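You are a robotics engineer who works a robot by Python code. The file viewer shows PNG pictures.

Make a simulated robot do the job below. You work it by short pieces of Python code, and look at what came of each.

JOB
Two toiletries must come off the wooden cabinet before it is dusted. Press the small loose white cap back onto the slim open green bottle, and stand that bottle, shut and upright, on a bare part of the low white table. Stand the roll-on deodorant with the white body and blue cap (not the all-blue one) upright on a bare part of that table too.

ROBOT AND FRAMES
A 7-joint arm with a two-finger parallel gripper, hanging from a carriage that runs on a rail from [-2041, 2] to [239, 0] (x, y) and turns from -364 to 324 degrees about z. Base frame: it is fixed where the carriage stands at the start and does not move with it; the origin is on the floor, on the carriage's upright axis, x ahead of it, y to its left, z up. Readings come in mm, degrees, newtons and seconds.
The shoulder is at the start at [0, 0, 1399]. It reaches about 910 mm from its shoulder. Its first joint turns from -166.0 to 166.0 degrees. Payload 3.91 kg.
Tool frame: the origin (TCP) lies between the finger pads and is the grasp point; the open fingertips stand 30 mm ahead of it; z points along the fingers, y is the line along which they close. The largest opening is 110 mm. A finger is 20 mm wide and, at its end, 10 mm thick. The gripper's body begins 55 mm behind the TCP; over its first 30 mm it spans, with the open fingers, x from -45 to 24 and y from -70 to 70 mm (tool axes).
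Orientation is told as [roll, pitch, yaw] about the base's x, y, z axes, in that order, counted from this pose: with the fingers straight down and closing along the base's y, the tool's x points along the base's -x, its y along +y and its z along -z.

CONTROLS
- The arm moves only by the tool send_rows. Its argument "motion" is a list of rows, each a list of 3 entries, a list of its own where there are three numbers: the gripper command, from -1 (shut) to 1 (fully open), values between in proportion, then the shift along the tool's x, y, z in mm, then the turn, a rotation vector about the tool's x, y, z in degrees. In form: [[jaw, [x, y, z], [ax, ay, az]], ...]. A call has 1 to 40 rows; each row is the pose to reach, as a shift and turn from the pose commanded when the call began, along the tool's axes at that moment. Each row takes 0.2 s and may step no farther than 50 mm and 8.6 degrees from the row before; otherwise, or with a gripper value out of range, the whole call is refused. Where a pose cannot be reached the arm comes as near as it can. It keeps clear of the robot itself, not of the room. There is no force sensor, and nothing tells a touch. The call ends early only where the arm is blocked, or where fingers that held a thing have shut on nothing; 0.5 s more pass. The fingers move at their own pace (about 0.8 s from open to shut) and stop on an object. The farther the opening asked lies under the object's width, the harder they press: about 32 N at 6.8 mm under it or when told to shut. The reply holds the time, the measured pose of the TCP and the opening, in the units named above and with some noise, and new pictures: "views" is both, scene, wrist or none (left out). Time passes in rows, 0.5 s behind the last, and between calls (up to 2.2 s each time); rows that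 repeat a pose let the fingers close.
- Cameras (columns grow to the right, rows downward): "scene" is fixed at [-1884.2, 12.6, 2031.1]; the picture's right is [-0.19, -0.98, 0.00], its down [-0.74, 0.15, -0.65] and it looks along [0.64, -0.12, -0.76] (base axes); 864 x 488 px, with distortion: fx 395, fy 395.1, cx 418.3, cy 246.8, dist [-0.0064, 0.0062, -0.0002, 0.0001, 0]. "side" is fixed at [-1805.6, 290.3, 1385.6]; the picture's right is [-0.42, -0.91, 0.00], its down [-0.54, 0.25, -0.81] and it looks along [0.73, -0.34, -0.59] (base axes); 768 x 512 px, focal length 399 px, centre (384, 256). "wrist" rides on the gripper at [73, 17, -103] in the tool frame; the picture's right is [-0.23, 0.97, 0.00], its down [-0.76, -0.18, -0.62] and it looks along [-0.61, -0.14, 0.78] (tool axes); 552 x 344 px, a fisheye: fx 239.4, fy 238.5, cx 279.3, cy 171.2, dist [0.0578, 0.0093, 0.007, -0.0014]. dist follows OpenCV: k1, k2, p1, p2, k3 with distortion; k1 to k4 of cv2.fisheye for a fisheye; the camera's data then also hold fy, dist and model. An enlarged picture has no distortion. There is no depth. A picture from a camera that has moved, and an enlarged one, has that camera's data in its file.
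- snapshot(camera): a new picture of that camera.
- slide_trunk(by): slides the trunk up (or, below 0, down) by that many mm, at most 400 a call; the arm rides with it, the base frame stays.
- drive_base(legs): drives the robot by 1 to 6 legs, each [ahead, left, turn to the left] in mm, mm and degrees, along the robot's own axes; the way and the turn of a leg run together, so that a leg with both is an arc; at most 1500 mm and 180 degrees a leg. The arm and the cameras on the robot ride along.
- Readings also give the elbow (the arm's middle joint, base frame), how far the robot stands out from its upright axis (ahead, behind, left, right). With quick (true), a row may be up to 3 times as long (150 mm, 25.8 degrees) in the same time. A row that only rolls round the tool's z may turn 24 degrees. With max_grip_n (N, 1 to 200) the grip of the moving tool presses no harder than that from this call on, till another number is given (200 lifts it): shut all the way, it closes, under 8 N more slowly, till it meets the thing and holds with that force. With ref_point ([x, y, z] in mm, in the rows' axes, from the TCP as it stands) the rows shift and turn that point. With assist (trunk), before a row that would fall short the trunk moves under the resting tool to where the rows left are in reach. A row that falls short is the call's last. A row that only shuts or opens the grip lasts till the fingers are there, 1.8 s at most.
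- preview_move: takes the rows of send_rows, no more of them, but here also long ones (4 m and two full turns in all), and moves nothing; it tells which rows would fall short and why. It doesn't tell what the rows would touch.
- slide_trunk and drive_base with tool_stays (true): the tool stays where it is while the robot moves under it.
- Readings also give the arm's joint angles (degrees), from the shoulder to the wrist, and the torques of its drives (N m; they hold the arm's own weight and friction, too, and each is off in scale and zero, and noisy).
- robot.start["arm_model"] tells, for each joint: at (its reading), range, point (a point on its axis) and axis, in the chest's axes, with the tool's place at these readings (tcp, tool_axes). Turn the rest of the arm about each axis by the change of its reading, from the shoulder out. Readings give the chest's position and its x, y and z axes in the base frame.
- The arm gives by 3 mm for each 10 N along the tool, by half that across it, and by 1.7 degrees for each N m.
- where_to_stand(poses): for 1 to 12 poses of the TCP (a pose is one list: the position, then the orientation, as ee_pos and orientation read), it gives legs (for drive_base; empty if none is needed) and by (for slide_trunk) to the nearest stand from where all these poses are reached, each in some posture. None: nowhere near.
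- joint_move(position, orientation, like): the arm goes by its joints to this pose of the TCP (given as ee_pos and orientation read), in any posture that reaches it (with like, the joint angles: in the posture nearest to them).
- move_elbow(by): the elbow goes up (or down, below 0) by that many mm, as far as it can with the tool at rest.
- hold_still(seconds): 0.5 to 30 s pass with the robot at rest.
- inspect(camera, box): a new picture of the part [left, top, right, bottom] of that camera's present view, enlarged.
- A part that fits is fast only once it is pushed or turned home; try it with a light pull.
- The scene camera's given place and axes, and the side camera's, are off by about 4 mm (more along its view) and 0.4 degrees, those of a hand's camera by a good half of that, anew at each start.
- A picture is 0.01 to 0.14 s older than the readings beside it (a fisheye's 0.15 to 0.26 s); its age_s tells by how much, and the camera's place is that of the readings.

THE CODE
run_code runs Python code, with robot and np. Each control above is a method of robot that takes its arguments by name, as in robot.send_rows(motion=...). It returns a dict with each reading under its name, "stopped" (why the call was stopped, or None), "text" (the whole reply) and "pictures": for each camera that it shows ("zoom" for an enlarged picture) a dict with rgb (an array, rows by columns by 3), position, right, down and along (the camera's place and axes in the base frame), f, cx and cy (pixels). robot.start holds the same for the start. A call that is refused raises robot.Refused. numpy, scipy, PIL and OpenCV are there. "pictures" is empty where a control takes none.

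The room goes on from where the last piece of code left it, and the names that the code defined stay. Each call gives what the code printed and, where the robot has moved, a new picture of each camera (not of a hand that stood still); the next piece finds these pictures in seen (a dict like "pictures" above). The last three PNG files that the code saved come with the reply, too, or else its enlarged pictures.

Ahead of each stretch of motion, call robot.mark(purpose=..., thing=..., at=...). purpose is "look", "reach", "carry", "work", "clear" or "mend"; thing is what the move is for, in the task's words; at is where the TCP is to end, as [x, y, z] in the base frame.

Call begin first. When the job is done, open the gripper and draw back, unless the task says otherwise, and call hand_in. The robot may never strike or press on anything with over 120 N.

Request:
begin()

```text
The code runs in /workdir/runs/start0.
time_s: 0.0
ee_pos: [291.2, -457.9, 1013.5]
orientation: [-0.1, 0.0, 0.0]
finger_gap: 109.8
joint angles: [54.6, 30.7, 4.4, 83.5, -2.5, -114.1, -59.4]
joint torques: [-1.63, 17.5, -0.5, 8.05, 0.03, 0.2, 0.43]
elbow: [120.6, -175.5, 1112.2]
trunk travel left (down, up): [-401.0, 179.0]
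robot x, y, heading: [0.1, -2.8, 0.0]
stands out: [344.0, 99.0, 99.0, 529.0]
chest position: [-0.4, 0.4, 1398.1]
chest axes: [[1.0, 0.0, 0.0], [0.0, 1.0, 0.0], [0.0, 0.0, 1.0]]
at 0 s; pictures: scene, wrist, side
```

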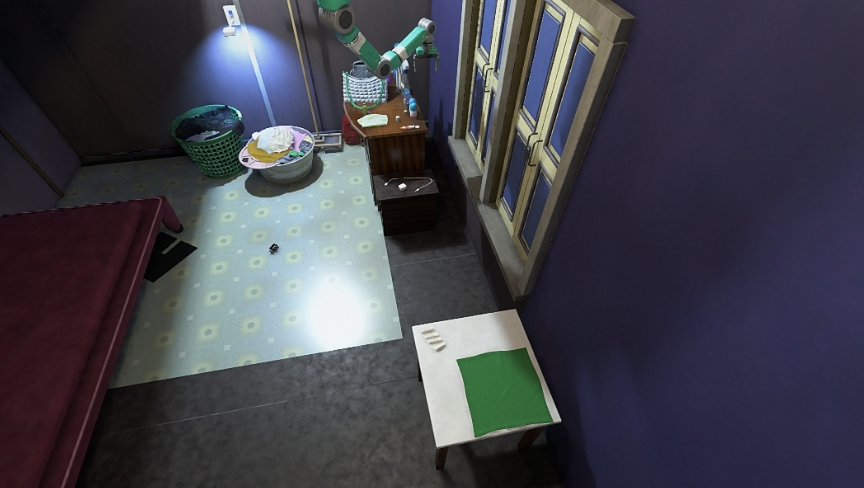

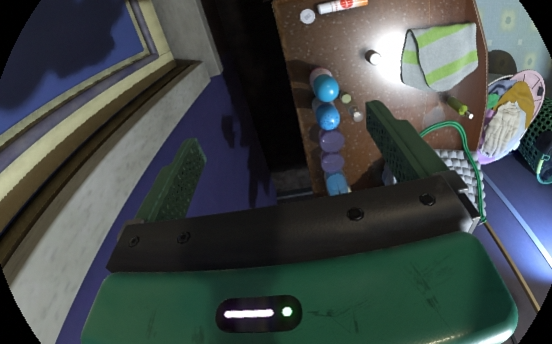

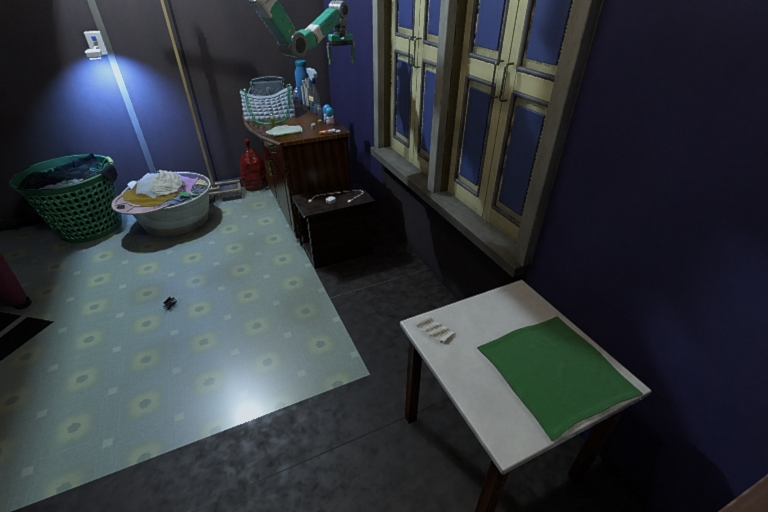

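```python
import numpy as np, cv2, pickle
from PIL import Image
s=robot.start
print({k:v for k,v in s.items() if k not in('pictures',)})
for k,p in s['pictures'].items(): print(k,{a:b for a,b in p.items() if a!='rgb'})
z1=robot.inspect(camera='scene',box=[335,55,445,145])
z2=robot.inspect(camera='side',box=[235,55,360,155])
z3=robot.inspect(camera='wrist',box=[270,0,500,200])
for z in (z1,z2,z3): print(z['text'],{a:b for a,b in z['pictures']['zoom'].items() if a!='rgb'},z['pictures']['zoom']['rgb'].shape)
```

```text
{'stopped': None, 'text': 'time_s: 0.0\nee_pos: [291.2, -457.9, 1013.5]\norientation: [-0.1, 0.0, 0.0]\nfinger_gap: 109.8\njoint angles: [54.6, 30.7, 4.4, 83.5, -2.5, -114.1, -59.4]\njoint torques: [-1.63, 17.5, -0.5, 8.05, 0.03, 0.2, 0.43]\nelbow: [120.6, -175.5, 1112.2]\ntrunk travel left (down, up): [-401.0, 179.0]\nrobot x, y, heading: [0.1, -2.8, 0.0]\nstands out: [344.0, 99.0, 99.0, 529.0]\nchest position: [-0.4, 0.4, 1398.1]\nchest axes: [[1.0, 0.0, 0.0], [0.0, 1.0, 0.0], [0.0, 0.0, 1.0]]', 'time_s': 0.0, 'ee_pos': [291.2, -457.9, 1013.5], 'orientation': [-0.1, 0.0, 0.0], 'finger_gap': 109.8, 'joint angles': [54.6, 30.7, 4.4, 83.5, -2.5, -114.1, -59.4], 'joint torques': [-1.63, 17.5, -0.5, 8.05, 0.03, 0.2, 0.43], 'elbow': [120.6, -175.5, 1112.2], 'trunk travel left (down, up)': [-401.0, 179.0], 'robot x, y, heading': [0.1, -2.8, 0.0], 'stands out': [344.0, 99.0, 99.0, 529.0], 'chest position': [-0.4, 0.4, 1398.1], 'chest axes': [[1.0, 0.0, 0.0], [0.0, 1.0, 0.0], [0.0, 0.0, 1.0]], 'arm_model': {'at': [54.6, 30.71, 4.39, 83.47, -2.45, -114.09, -59.39], 'range': [[-164.0, 164.0], [-66.0, 124.0], [-147.0, 147.0], [2.0, 147.0], [-164.0, 164.0], [-115.0, 115.0], [-172.0, 172.0]], 'point': [[0.0, 0.0, 102.8], [0.0, 0.0, 0.0], [31.6, -44.4, -91.7], [121.5, -175.9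, -286.6], [181.9, -274.8, -275.8], [290.8, -458.8, -180.2], [290.8, -458.8, -250.2]], 'axis': [[0.0, 0.0, -1.0], [-0.8151, -0.5793, 0.0], [0.2959, -0.4163, -0.8598], [-0.8508, -0.524, -0.0391], [0.4651, -0.7856, 0.4082], [-0.8605, -0.5094, 0.0], [0.0, 0.0, -1.0]], 'slides': [False, False, False, False, False, False, False], 'tcp': [290.8, -458.8, -385.2], 'tool_axes': [[-1.0, -0.0003, 0.0], [-0.0003, 1.0, 0.0], [0.0, 0.0, -1.0]]}}
scene {'position': array([-1884.2,    12.6,  2031.1]), 'right': array([-0.1912, -0.9815,  0.    ]), 'down': array([-0.745 ,  0.1451, -0.6511]), 'along': array([ 0.6391, -0.1245, -0.759 ]), 'f': 395.0, 'cx': 418.3, 'cy': 246.8, 'fy': 395.1, 'dist': array([-0.0064,  0.0062, -0.0002,  0.0001,  0.    ]), 'model': 'radial', 'age_s': 0.047}
wrist {'position': array([ 217.5, -441.7, 1117.5]), 'right': array([ 0.2263,  0.9741, -0.0011]), 'down': array([ 0.7618, -0.1762,  0.6235]), 'along': array([ 0.6071, -0.1418, -0.7819]), 'f': 239.4, 'cx': 279.3, 'cy': 171.2, 'fy': 238.5, 'dist': array([ 0.0578,  0.0093,  0.007 , -0.0014]), 'model': 'fisheye', 'age_s': 0.238}
side {'position': array([-1805.6,   290.3,  1385.6]), 'right': array([-0.422 , -0.9066,  0.    ]), 'down': array([-0.5351,  0.2491, -0.8072]), 'along': array([ 0.7319, -0.3406, -0.5902]), 'f': 398.8, 'cx': 384.0, 'cy': 256.0, 'age_s': 0.047}
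5.40 times; it has an f, cx and cy of its own {'position': array([-1884.2,    12.6,  2031.1]), 'right': array([-0.1912, -0.9815,  0.    ]), 'down': array([-0.745 ,  0.1451, -0.6511]), 'along': array([ 0.6391, -0.1245, -0.759 ]), 'f': 2131.3, 'cx': 584.7, 'cy': 1035.5, 'age_s': 0.047} (486, 864, 3)
5.12 times; it has an f, cx and cy of its own {'position': array([-1805.6,   290.3,  1385.6]), 'right': array([-0.422 , -0.9066,  0.    ]), 'down': array([-0.5351,  0.2491, -0.8072]), 'along': array([ 0.7319, -0.3406, -0.5902]), 'f': 2042.0, 'cx': 826.9, 'cy': 1029.1, 'age_s': 0.047} (512, 768, 3)
1.53 times; it has an f, cx and cy of its own {'position': array([ 217.5, -441.7, 1117.5]), 'right': array([ 0.2263,  0.9741, -0.0011]), 'down': array([ 0.7618, -0.1762,  0.6235]), 'along': array([ 0.6071, -0.1418, -0.7819]), 'f': 367.4, 'cx': 16.4, 'cy': 455.2, 'age_s': 0.238} (552, 552, 3)
at 0 s; pictures: 002_zoom.png, 003_zoom.png, 004_zoom.png
```

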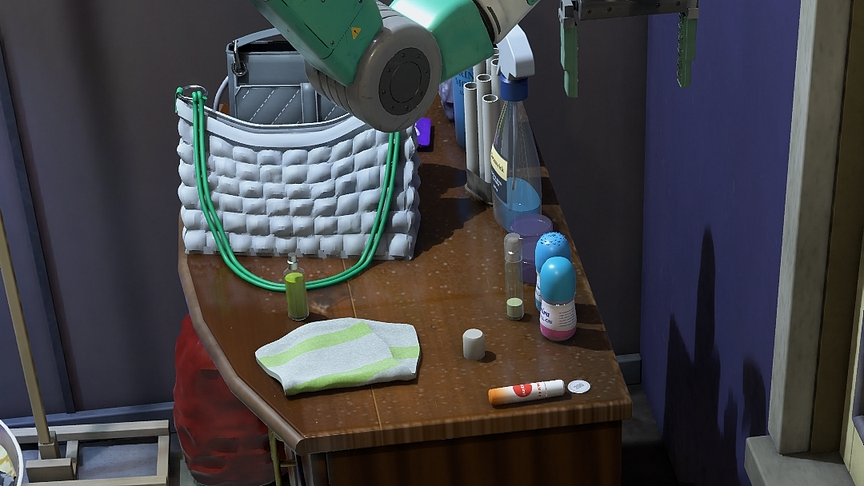

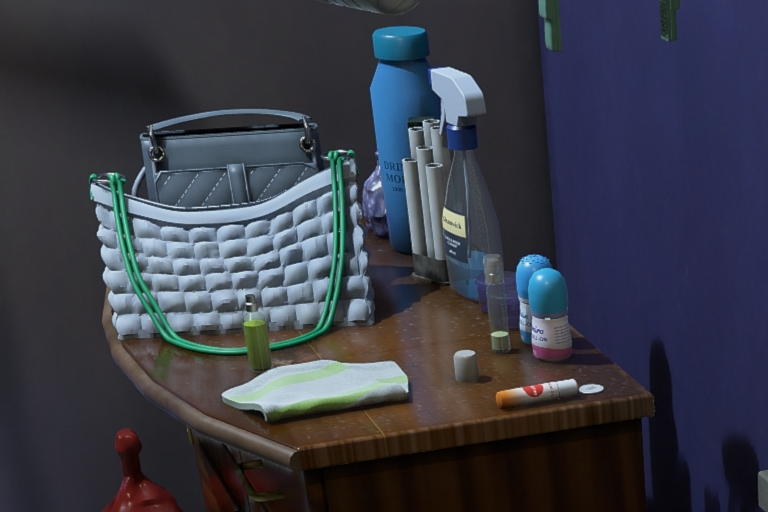

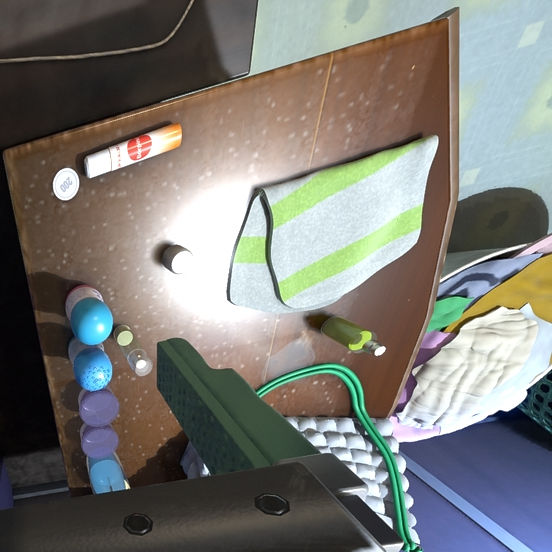

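```python
def zoom(cam,box):
    return robot.inspect(camera=cam,box=list(box))['pictures']['zoom']
def crop(p,box,name,scale=4):
    im=Image.fromarray(p['rgb']).crop(box)
    im=im.resize((im.width*scale,im.height*scale),Image.BICUBIC); im.save(name)
def ray(p,u,v):
    fx=p['f'];fy=p.get('fy',fx)
    K=np.array([[fx,0,p['cx']],[0,fy,p['cy']],[0,0,1.]])
    pt=np.array([[[u,v]]],float)
    if p.get('model')=='fisheye': xy=cv2.fisheye.undistortPoints(pt,K,np.array(p['dist'],float))[0,0]
    elif 'dist' in p: xy=cv2.undistortPoints(pt,K,np.array(p['dist'],float))[0,0]
    else: xy=[(u-p['cx'])/fx,(v-p['cy'])/fy]
    d=xy[0]*np.array(p['right'])+xy[1]*np.array(p['down'])+np.array(p['along'])
    return np.array(p['position'],float),d/np.linalg.norm(d)
def proj(p,X):
    X=np.atleast_2d(np.array(X,float))-p['position']
    c=np.stack([X@p['right'],X@p['down'],X@p['along']],1)
    fx=p['f'];fy=p.get('fy',fx)
    K=np.array([[fx,0,p['cx']],[0,fy,p['cy']],[0,0,1.]])
    if p.get('model')=='fisheye': return cv2.fisheye.projectPoints(c[:,None,:].copy(),np.zeros(3),np.zeros(3),K,np.array(p['dist'],float))[0][:,0]
    return cv2.projectPoints(c,np.zeros(3),np.zeros(3),K,np.array(p.get('dist',np.zeros(5)),float))[0][:,0]
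def tri(*obs):
    A=np.zeros((3,3));b=np.zeros(3);rs=[ray(*o) for o in obs]
    for o,d in rs:
        M=np.eye(3)-np.outer(d,d);A+=M;b+=M@o
    X=np.linalg.solve(A,b)
    return X.round(1),[round(float(np.linalg.norm(np.cross(X-o,d))),1) for o,d in rs]
def onz(p,u,v,z):
    o,d=ray(p,u,v);return (o+d*(z-o[2])/d[2]).round(1)
A=zoom('scene',[355,85,430,135]);B=zoom('side',[265,95,345,145]);
W1=zoom('wrist',[300,40,390,130]);W2=zoom('wrist',[430,80,490,140])
for p in (A,B,W1,W2):print(p['f'],p['rgb'].shape)
Image.fromarray(A['rgb']).save('a.png');Image.fromarray(B['rgb']).save('b.png');Image.fromarray(np.hstack([W1['rgb'],W2['rgb']])).save('c.png')
```

```text
3834.2 (486, 864, 3)
3828.8 (512, 768, 3)
1183.3 (552, 552, 3)
1188.4 (552, 552, 3)
at 0 s; pictures: a.png, b.png, c.png
```

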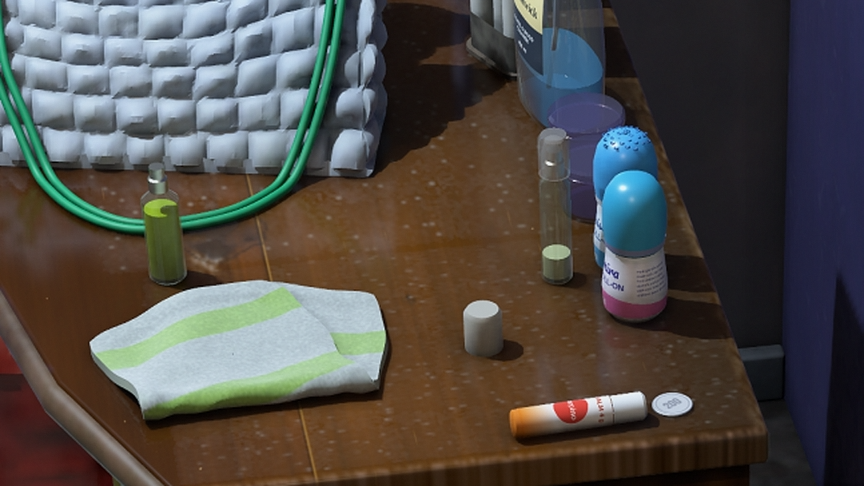

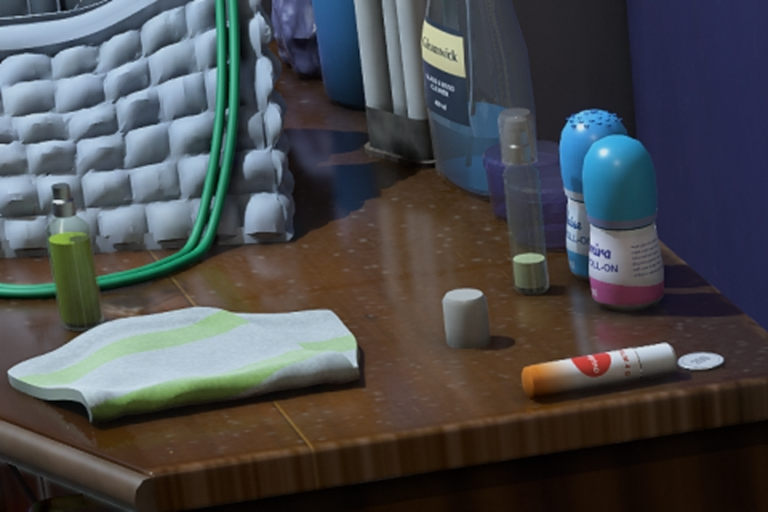

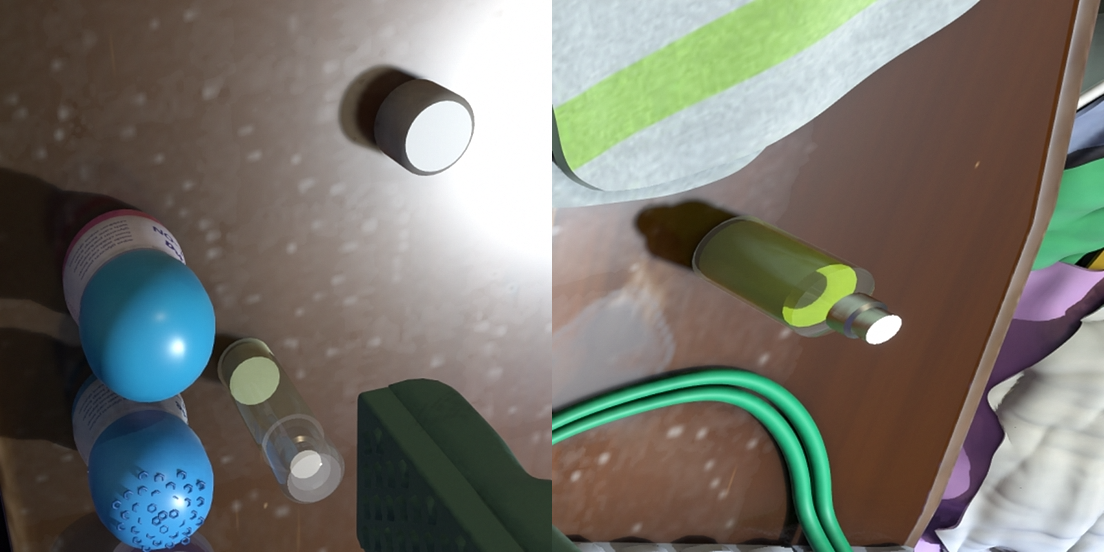

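```python
print('cap top',tri((A,482,308),(B,464,294),(W1,438,135)))
print('nozzle top',tri((A,156,166),(B,60,185),(W2,884-552,329)))
print('roll top',tri((A,635,174),(B,618,136),(W1,151,345)))
print('clear top',tri((A,553,132),(B,514,110),(W1,315,474)))
print('clear liq',tri((A,556,251),(B,529,258),(W1,254,381)))
print('green liq',tri((A,160,208),(B,68,238),(W2,820-552,296)))
W3=zoom('wrist',[285,0,385,60])
print('coin',tri((A,672,403),(B,700,360),(z3['pictures']['zoom'],66,184)))
T1=zoom('scene',[400,295,575,460]);T2=zoom('side',[390,270,660,480])
Image.fromarray(T1['rgb']).save('a.png');Image.fromarray(T2['rgb']).save('b.png');Image.fromarray(W3['rgb']).save('c.png')
```

```text
cap top (array([ 339.9, -286. ,  679. ]), [2.3, 4.3, 2.0])
nozzle top (array([464.4, -91.2, 731.3]), [4.0, 3.7, 0.4])
roll top (array([ 362.6, -392.8,  748.3]), [1.3, 5.4, 4.1])
clear top (array([ 414.2, -347.1,  754.7]), [2.8, 4.9, 2.1])
clear liq (array([ 415.2, -347.7,  669.6]), [2.3, 4.5, 2.2])
green liq (array([464.7, -90.9, 701.4]), [3.9, 3.7, 0.3])
coin (array([ 246.6, -394. ,  654.6]), [2.0, 5.0, 3.2])
at 0 s; pictures: a.png, b.png, c.png
```

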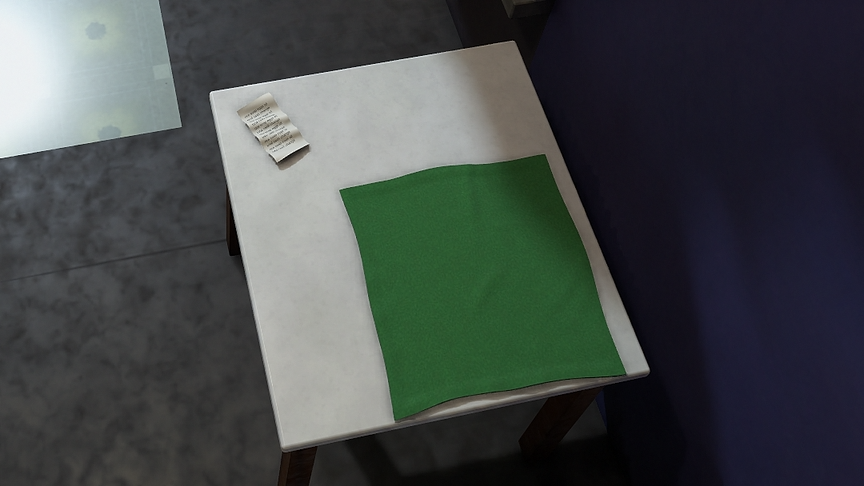

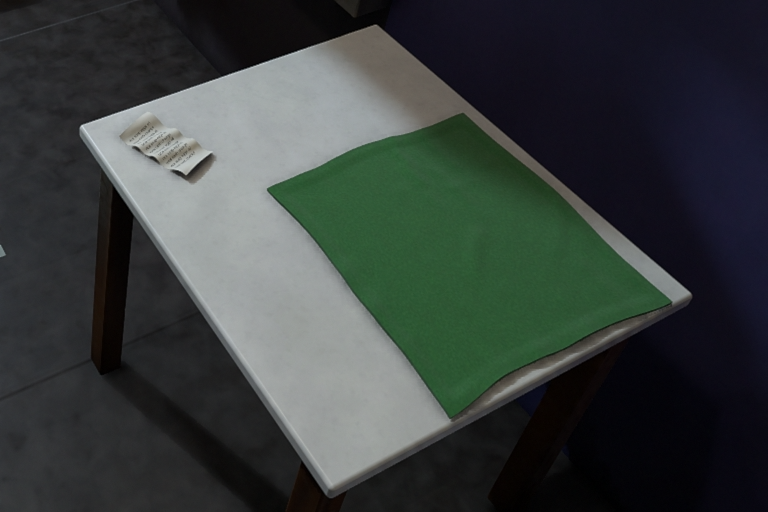

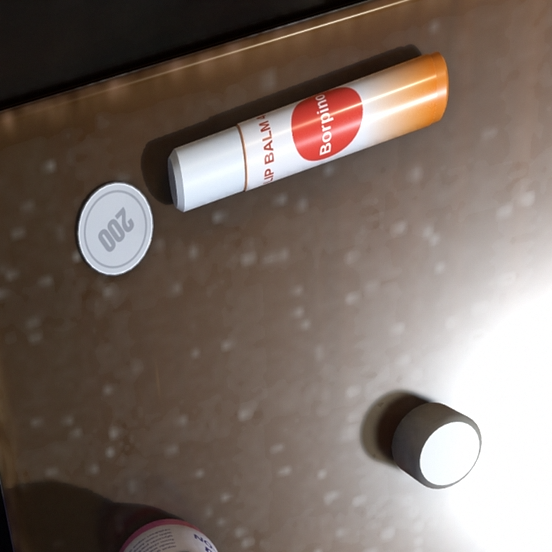

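```python
for n,a,b in [('c1',(211,92),(81,126)),('c2',(514,41),(377,25)),('c3',(649,371),(691,295)),('c4',(283,447),(330,490)),('cloth1',(340,190),(267,189)),('cloth2',(545,154),(464,113)),('cloth3',(626,375),(672,304)),('cloth4',(395,421),(451,417)),('rec1',(309,144),(212,152)),('rec2',(270,93),(149,112)),('rec3',(277,163),(186,175))]:
    print(n,tri((T1,*a),(T2,*b)))
Z1=z1['pictures']['zoom'];Z2=z2['pictures']['zoom'];Z3=z3['pictures']['zoom']
print('cab corner',tri((Z1,631,402),(Z2,653,397),(Z3,4,150)))
print('cab corner2',tri((Z1,301,440),(Z2,295,453),(Z3,456,10)))
print('bag ring L',tri((Z1,199,93),(Z2,115,176)))
print('bag bottom R',tri((Z1,412,259),(Z2,374,324)))
print('bag bottom L',tri((Z1,186,253),(Z2,119,338)))
print('spray top',tri((Z1,515,28),(Z2,455,69)))
print('roll2 top',tri((A,626,130),(B,594,111),(W1,160,507)))
print('finger tips',tri((Z1,571,96),(Z2,553,50)),tri((Z1,684,86),(Z2,668,40)))
print(robot.where_to_stand(poses=[[340,-286,690,0,0,0],[465,-91,740,0,0,0]]))
```

```text
c1 (array([-1033.5,  -126.7,   493.1]), [0.7, 0.7])
c2 (array([-1038.3,  -597.9,   497.9]), [0.9, 0.9])
c3 (array([-1530.5,  -596.8,   498.2]), [0.7, 0.7])
c4 (array([-1527.9,  -125.1,   491.7]), [0.6, 0.6])
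cloth1 (array([-1223. ,  -274.9,   500.3]), [0.5, 0.5])
cloth2 (array([-1227.7,  -574.1,   503.6]), [0.4, 0.4])
cloth3 (array([-1530.6,  -564.8,   502.3]), [0.5, 0.5])
cloth4 (array([-1527.6,  -264.5,   505.5]), [0.6, 0.6])
rec1 (array([-1146.4,  -248.8,   500. ]), [0.8, 0.8])
rec2 (array([-1058.3,  -210.8,   504.9]), [0.7, 0.7])
rec3 (array([-1169.7,  -196.4,   507.2]), [0.7, 0.7])
cab corner (array([ 206.7, -448.3,  651.1]), [0.7, 4.3, 3.8])
cab corner2 (array([204.1, -66.6, 651.1]), [3.1, 3.2, 0.3])
bag ring L (array([747.4, -12. , 797.7]), [4.9, 4.9])
bag bottom R (array([ 566.7, -242.9,  652.3]), [3.8, 3.8])
bag bottom L (array([630.8,  31.9, 654.5]), [4.3, 4.3])
spray top (array([ 624.1, -386.3,  899.9]), [6.4, 6.4])
roll2 top (array([ 418.7, -396.5,  747.8]), [2.0, 4.9, 2.9])
finger tips (array([ 284.2, -390.9,  977.2]), [4.6, 4.6]) (array([ 285.5, -512.5,  976.5]), [5.0, 5.0])
{'stopped': None, 'text': 'legs: []\nby: -200.0', 'legs': [], 'by': -200.0, 'pictures': {}}
at 0 s; pictures: scene, wrist, side
```

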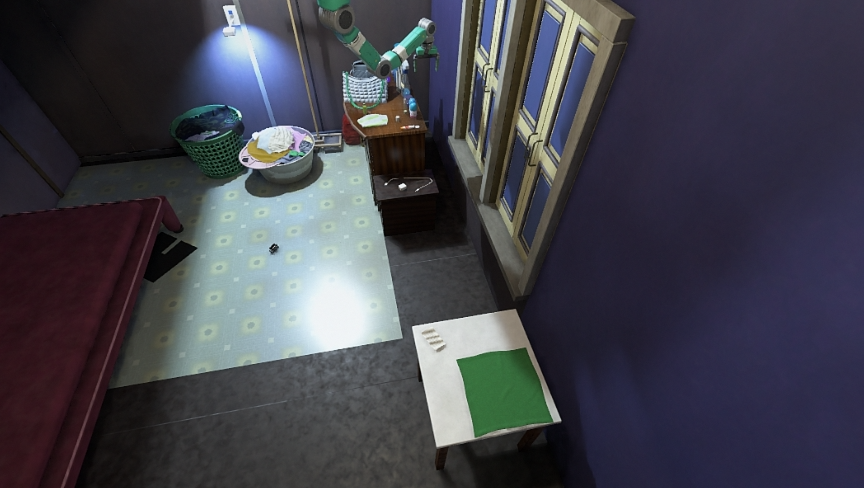

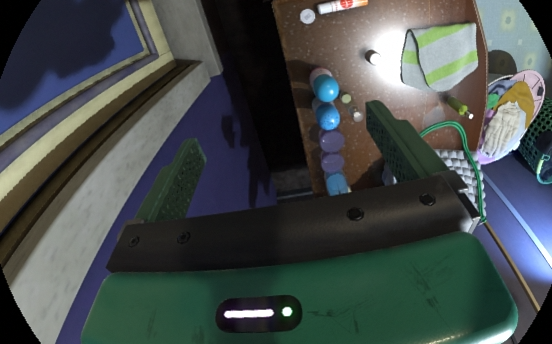

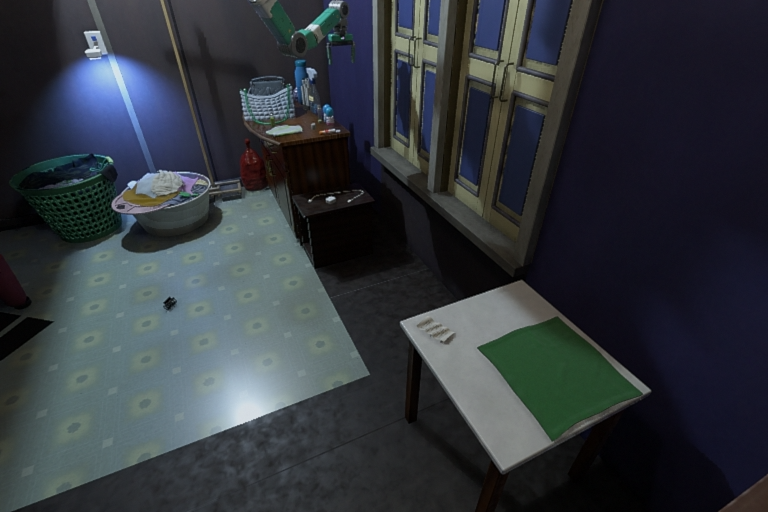

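```python
from scipy.spatial.transform import Rotation as Rot
from scipy.interpolate import PchipInterpolator, CubicSpline
R0=np.diag([-1.,1,-1])
def jaw(g): return float(np.clip(g/55-1,-1,1))
def path_rows(deltas,g0,g1=None,vmax=35,nmin=2,R=R0,rnd=30,gspan=(0,1)):
    # deltas: way points as base-frame shifts from the commanded pose; corners rounded; smooth speed
    if g1 is None:g1=g0
    P=[np.zeros(3)]+[np.array(d,float) for d in deltas]
    pts=[P[0]]
    for i in range(1,len(P)-1):
        a,b,c=P[i-1:i+2];la=np.linalg.norm(b-a);lc=np.linalg.norm(c-b)
        p=b+(a-b)/la*min(rnd,la/2);q=b+(c-b)/lc*min(rnd,lc/2)
        for t in np.linspace(0,1,20):pts.append((1-t)**2*p+2*t*(1-t)*b+t*t*q)
    pts.append(P[-1]);pts=np.array(pts)
    S=np.r_[0,np.cumsum(np.linalg.norm(np.diff(pts,axis=0),axis=1))];L=S[-1]
    n=max(nmin,int(np.ceil(1.5*L/vmax)));rows=[]
    for k in range(1,n+1):
        t=k/n;u=(3*t*t-2*t**3)*L
        d=np.array([np.interp(u,S,pts[:,j]) for j in range(3)])
        tg=np.clip((t-gspan[0])/(gspan[1]-gspan[0]),0,1)
        rows.append([jaw(g0+(g1-g0)*tg),[float(x) for x in (R.T@d).round(2)],[0,0,0]])
    return rows
def show(r): print({k:r.get(k) for k in('stopped','time_s','ee_pos','orientation','finger_gap','joint angles','joint torques','chest position','robot x, y, heading')})
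print(robot.preview_move(motion=path_rows([[47,172,-45]],110,55))['text'])
r=robot.snapshot(camera='wrist');print(r['text'],r.keys())
for i in range(5):
    p=robot.snapshot(camera='wrist')['pictures']['wrist'];print(p['position'],p['along'])
S0=s['pictures']['scene'];D0=s['pictures']['side']
print('sill',tri((S0,447,140),(D0,370,148)),tri((S0,515,297),(D0,515,270)))
```

```text
every row is in reach
taken dict_keys(['stopped', 'text', 'taken', 'pictures'])
[ 217.5 -441.7 1117.5] [ 0.6071 -0.1418 -0.7819]
[ 217.5 -441.7 1117.5] [ 0.6071 -0.1418 -0.7819]
[ 217.5 -441.7 1117.5] [ 0.6071 -0.1418 -0.7819]
[ 217.5 -441.7 1117.5] [ 0.6071 -0.1418 -0.7819]
[ 217.5 -441.7 1117.5] [ 0.6071 -0.1418 -0.7819]
sill (array([ 273.1, -594.1,  515. ]), [7.3, 7.3]) (array([-973.1, -621.9,  489.5]), [0.1, 0.1])
at 0 s; pictures: scene, wrist, side
```

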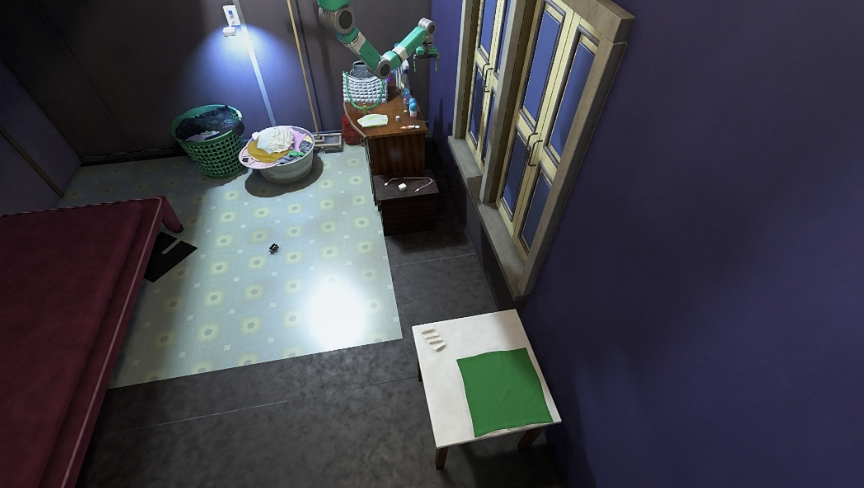

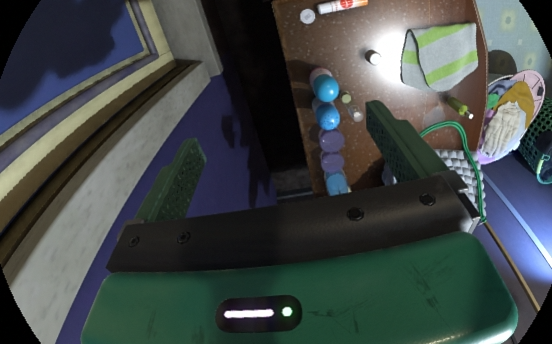

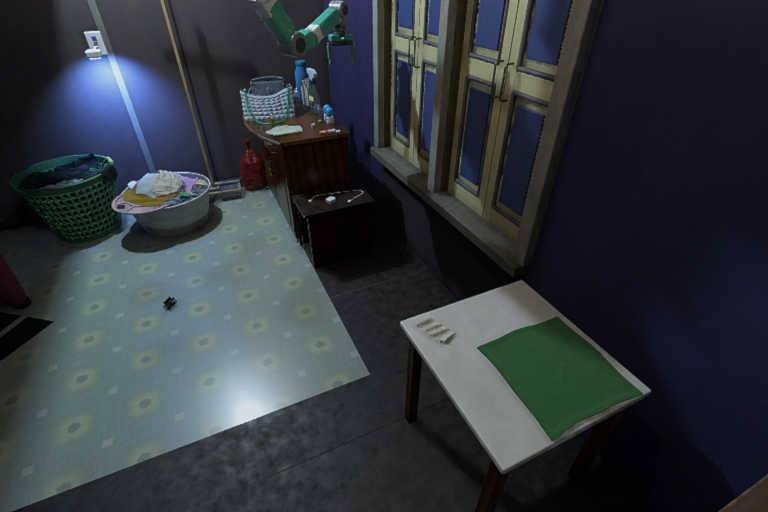

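```python
views=[]
cmd=np.array([290.8,-458.8,1013.8])
views.append(dict(cmd=cmd.copy(),r=s,pics=dict(full=s['pictures']['wrist'],W1=W1,W2=W2,W3=W3)))
robot.mark(purpose='reach',thing='small loose white cap',at=[340,-286,687])
d=np.array([48,172,-45.])
r=robot.send_rows(motion=path_rows([d],110,56,vmax=42),views='wrist');show(r);cmd+=d
def wz(X,half=29):
    p=robot.snapshot(camera='wrist')['pictures']['wrist']
    u,v=proj(p,X)[0]
    u=int(np.clip(u,half,552-half));v=int(np.clip(v,half,344-half))
    return zoom('wrist',[u-half,v-half,u+half,v+half])
PT=dict(cap=[340,-286,672],noz=[464,-91,705],clear=[405,-365,730],coin=[247,-394,654])
v=dict(cmd=cmd.copy(),r=r,pics=dict(full=r['pictures']['wrist']))
for k,X in PT.items():v['pics'][k]=wz(X,40)
views.append(v)
if r['stopped'] is None:
    r=robot.slide_trunk(by=-200);show(r);cmd[2]-=200
    v=dict(cmd=cmd.copy(),r=r,pics=dict(full=robot.snapshot(camera='wrist')['pictures']['wrist']))
    for k,X in PT.items():v['pics'][k]=wz(X,40)
    views.append(v)
for i,n in((1,'a'),(2,'b')):
    Image.fromarray(np.hstack([views[i]['pics'][k]['rgb'] for k in('cap','noz','clear')])).save(n+'.png')
```

```text
{'stopped': None, 'time_s': 1.9, 'ee_pos': [338.7, -286.9, 968.4], 'orientation': [0.0, -0.2, -0.2], 'finger_gap': 55.4, 'joint angles': [18.5, 14.0, 25.6, 102.4, -6.4, -114.8, -46.0], 'joint torques': [-1.36, 10.97, -0.85, 7.49, 0.1, 0.3, 0.43], 'chest position': [-0.4, 0.4, 1398.1], 'robot x, y, heading': [0.1, -2.8, 0.0]}
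{'stopped': None, 'time_s': 5.0, 'ee_pos': [338.4, -287.1, 769.1], 'orientation': [0.1, -0.2, -0.2], 'finger_gap': 55.4, 'joint angles': [18.4, 14.0, 25.7, 102.4, -6.4, -114.8, -46.1], 'joint torques': [-2.15, 11.63, -1.17, 7.44, 0.1, 0.32, 0.41], 'chest position': [0.3, -0.6, 1198.8], 'robot x, y, heading': [0.1, -2.8, 0.0]}
at 5 s; pictures: scene, wrist, side, a.png, b.png
```

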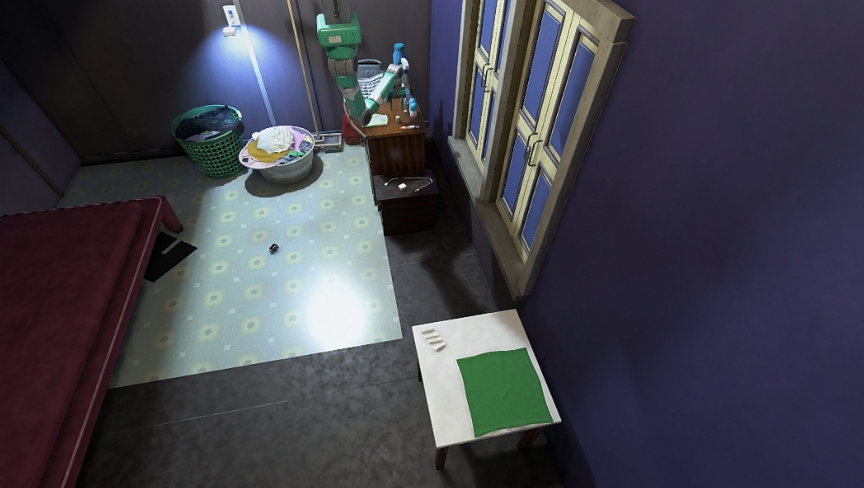

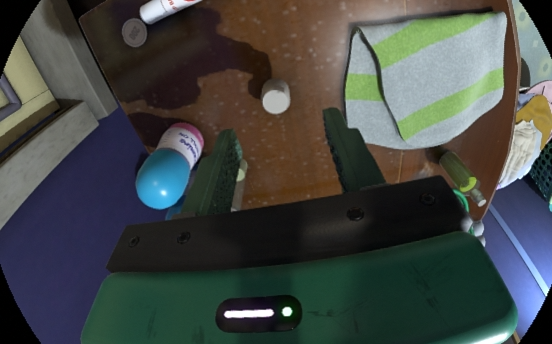

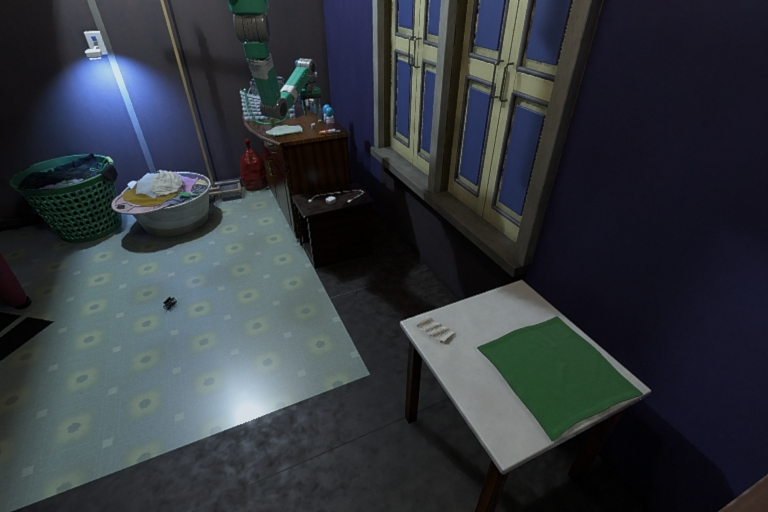

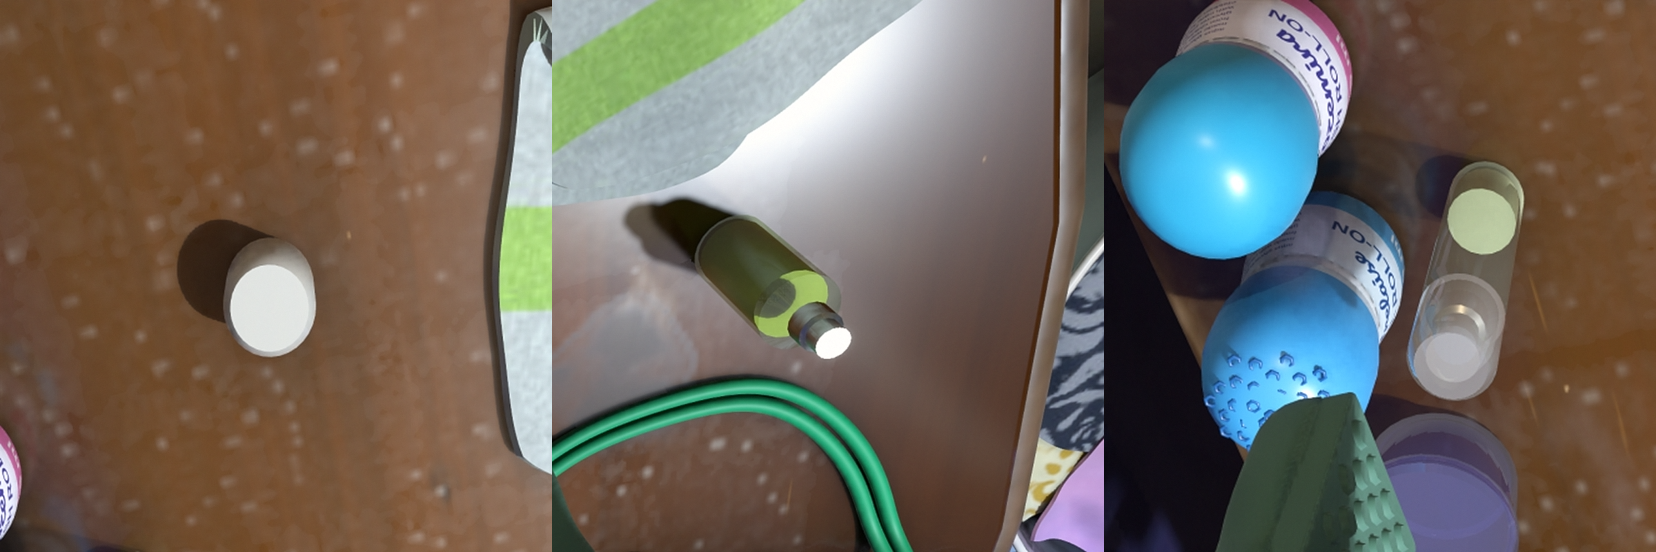

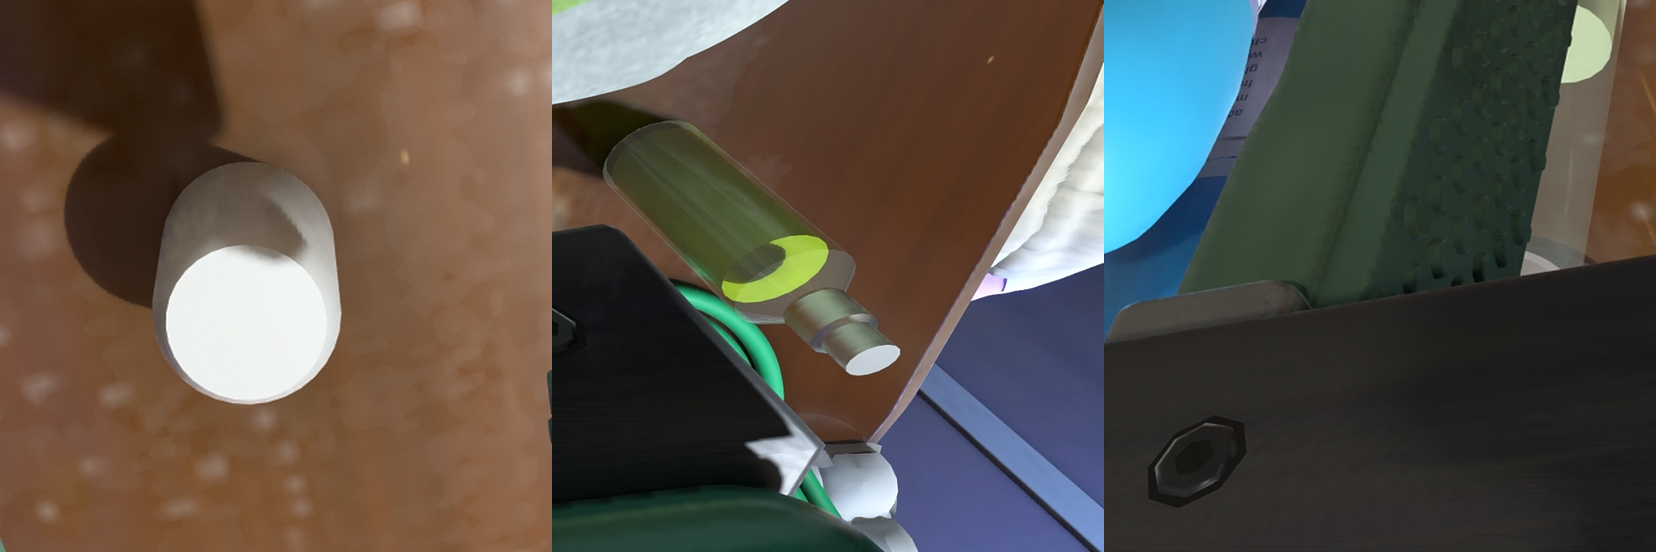

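```python
def blob(p,seed,tol=22):
    im=cv2.GaussianBlur(p['rgb'],(3,3),0).astype(int);c=im[seed[1],seed[0]]
    m=(np.abs(im-c).max(2)<tol).astype(np.uint8)
    n,l=cv2.connectedComponents(m);m=(l==l[seed[1],seed[0]]).astype(np.uint8)
    cs,_=cv2.findContours(m,cv2.RETR_EXTERNAL,cv2.CHAIN_APPROX_NONE);c=max(cs,key=len)
    return cv2.fitEllipse(c),c[:,0,:]
def circ(p,pts,z):
    P=[]
    for u,v in pts:
        o,d=ray(p,u,v);P.append((o+d*(z-o[2])/d[2])[:2])
    P=np.array(P);M=np.c_[2*P,np.ones(len(P))];x=np.linalg.lstsq(M,(P**2).sum(1),rcond=None)[0]
    return x[:2].round(2),round(2*float(np.sqrt(x[2]+x[0]**2+x[1]**2)),2)
capo=[(W1,(438,135)),(views[1]['pics']['cap'],(270,308)),(views[2]['pics']['cap'],(247,325))]
nozo=[(W2,(332,329)),(views[1]['pics']['noz'],(281,343)),(views[2]['pics']['noz'],(321,360))]
for oo in (capo,nozo):
    es=[blob(p,sd,30) for p,sd in oo];print([np.round(e[0][0],1) for e in es],[np.round(e[0][1],1) for e in es])
    X,res=tri(*[(p,*e[0][0]) for (p,_),e in zip(oo,es)]);print(X,res)
    for (p,_),e in zip(oo,es):print(circ(p,e[1],X[2]))
print('speck',tri((views[1]['pics']['cap'],349,235),(views[2]['pics']['cap'],405,157)))
print('speck2',tri((W2,977-552,165),(views[1]['pics']['noz'],984-552,159),(views[2]['pics']['noz'],990-552,60)))
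Image.fromarray(np.hstack([W3['rgb'],views[1]['pics']['coin']['rgb'],views[2]['pics']['coin']['rgb']])).save('a.png')
F=zoom('wrist',[180,70,400,220]);Image.fromarray(F['rgb']).resize((1104,1104)).save('b.png')
views[2]['pics']['F']=F
views[2]['pics']['roll']=wz([363,-393,710],55)
A2=zoom('scene',[375,90,430,135]);B2=zoom('side',[285,90,345,140]);
Image.fromarray(np.hstack([views[2]['pics']['roll']['rgb'][20:506],A2['rgb'][:,150:750],B2['rgb'][:486,100:700]])).save('c.png')
```

```text
[array([438.6, 135.8]), array([271.7, 308.5]), array([250.3, 325.4])] [array([56.5, 75.5]), array([81.9, 86.6]), array([147.2, 172.3])]
[ 338.2 -289.1  684. ] [0.5, 1.3, 1.1]
(array([ 338.05, -289.59]), 20.44)
(array([ 338.06, -287.94]), 21.54)
(array([ 339.09, -290.11]), 21.16)
[array([331.3, 329. ]), array([281. , 342.7]), array([320.7, 359.5])] [array([19.5, 37.4]), array([24.2, 36.6]), array([21.9, 54.5])]
[463.3 -93.8 734.3] [0.5, 0.9, 1.2]
(array([462.76, -93.83]), 9.24)
(array([463.07, -92.91]), 9.41)
(array([463.99, -94.88]), 9.36)
speck (array([ 329.2, -265.1,  662. ]), [1.1, 1.1])
speck2 (array([452.2,  -9.6, 652.8]), [0.5, 1.0, 1.4])
at 5 s; pictures: a.png, b.png, c.png
```

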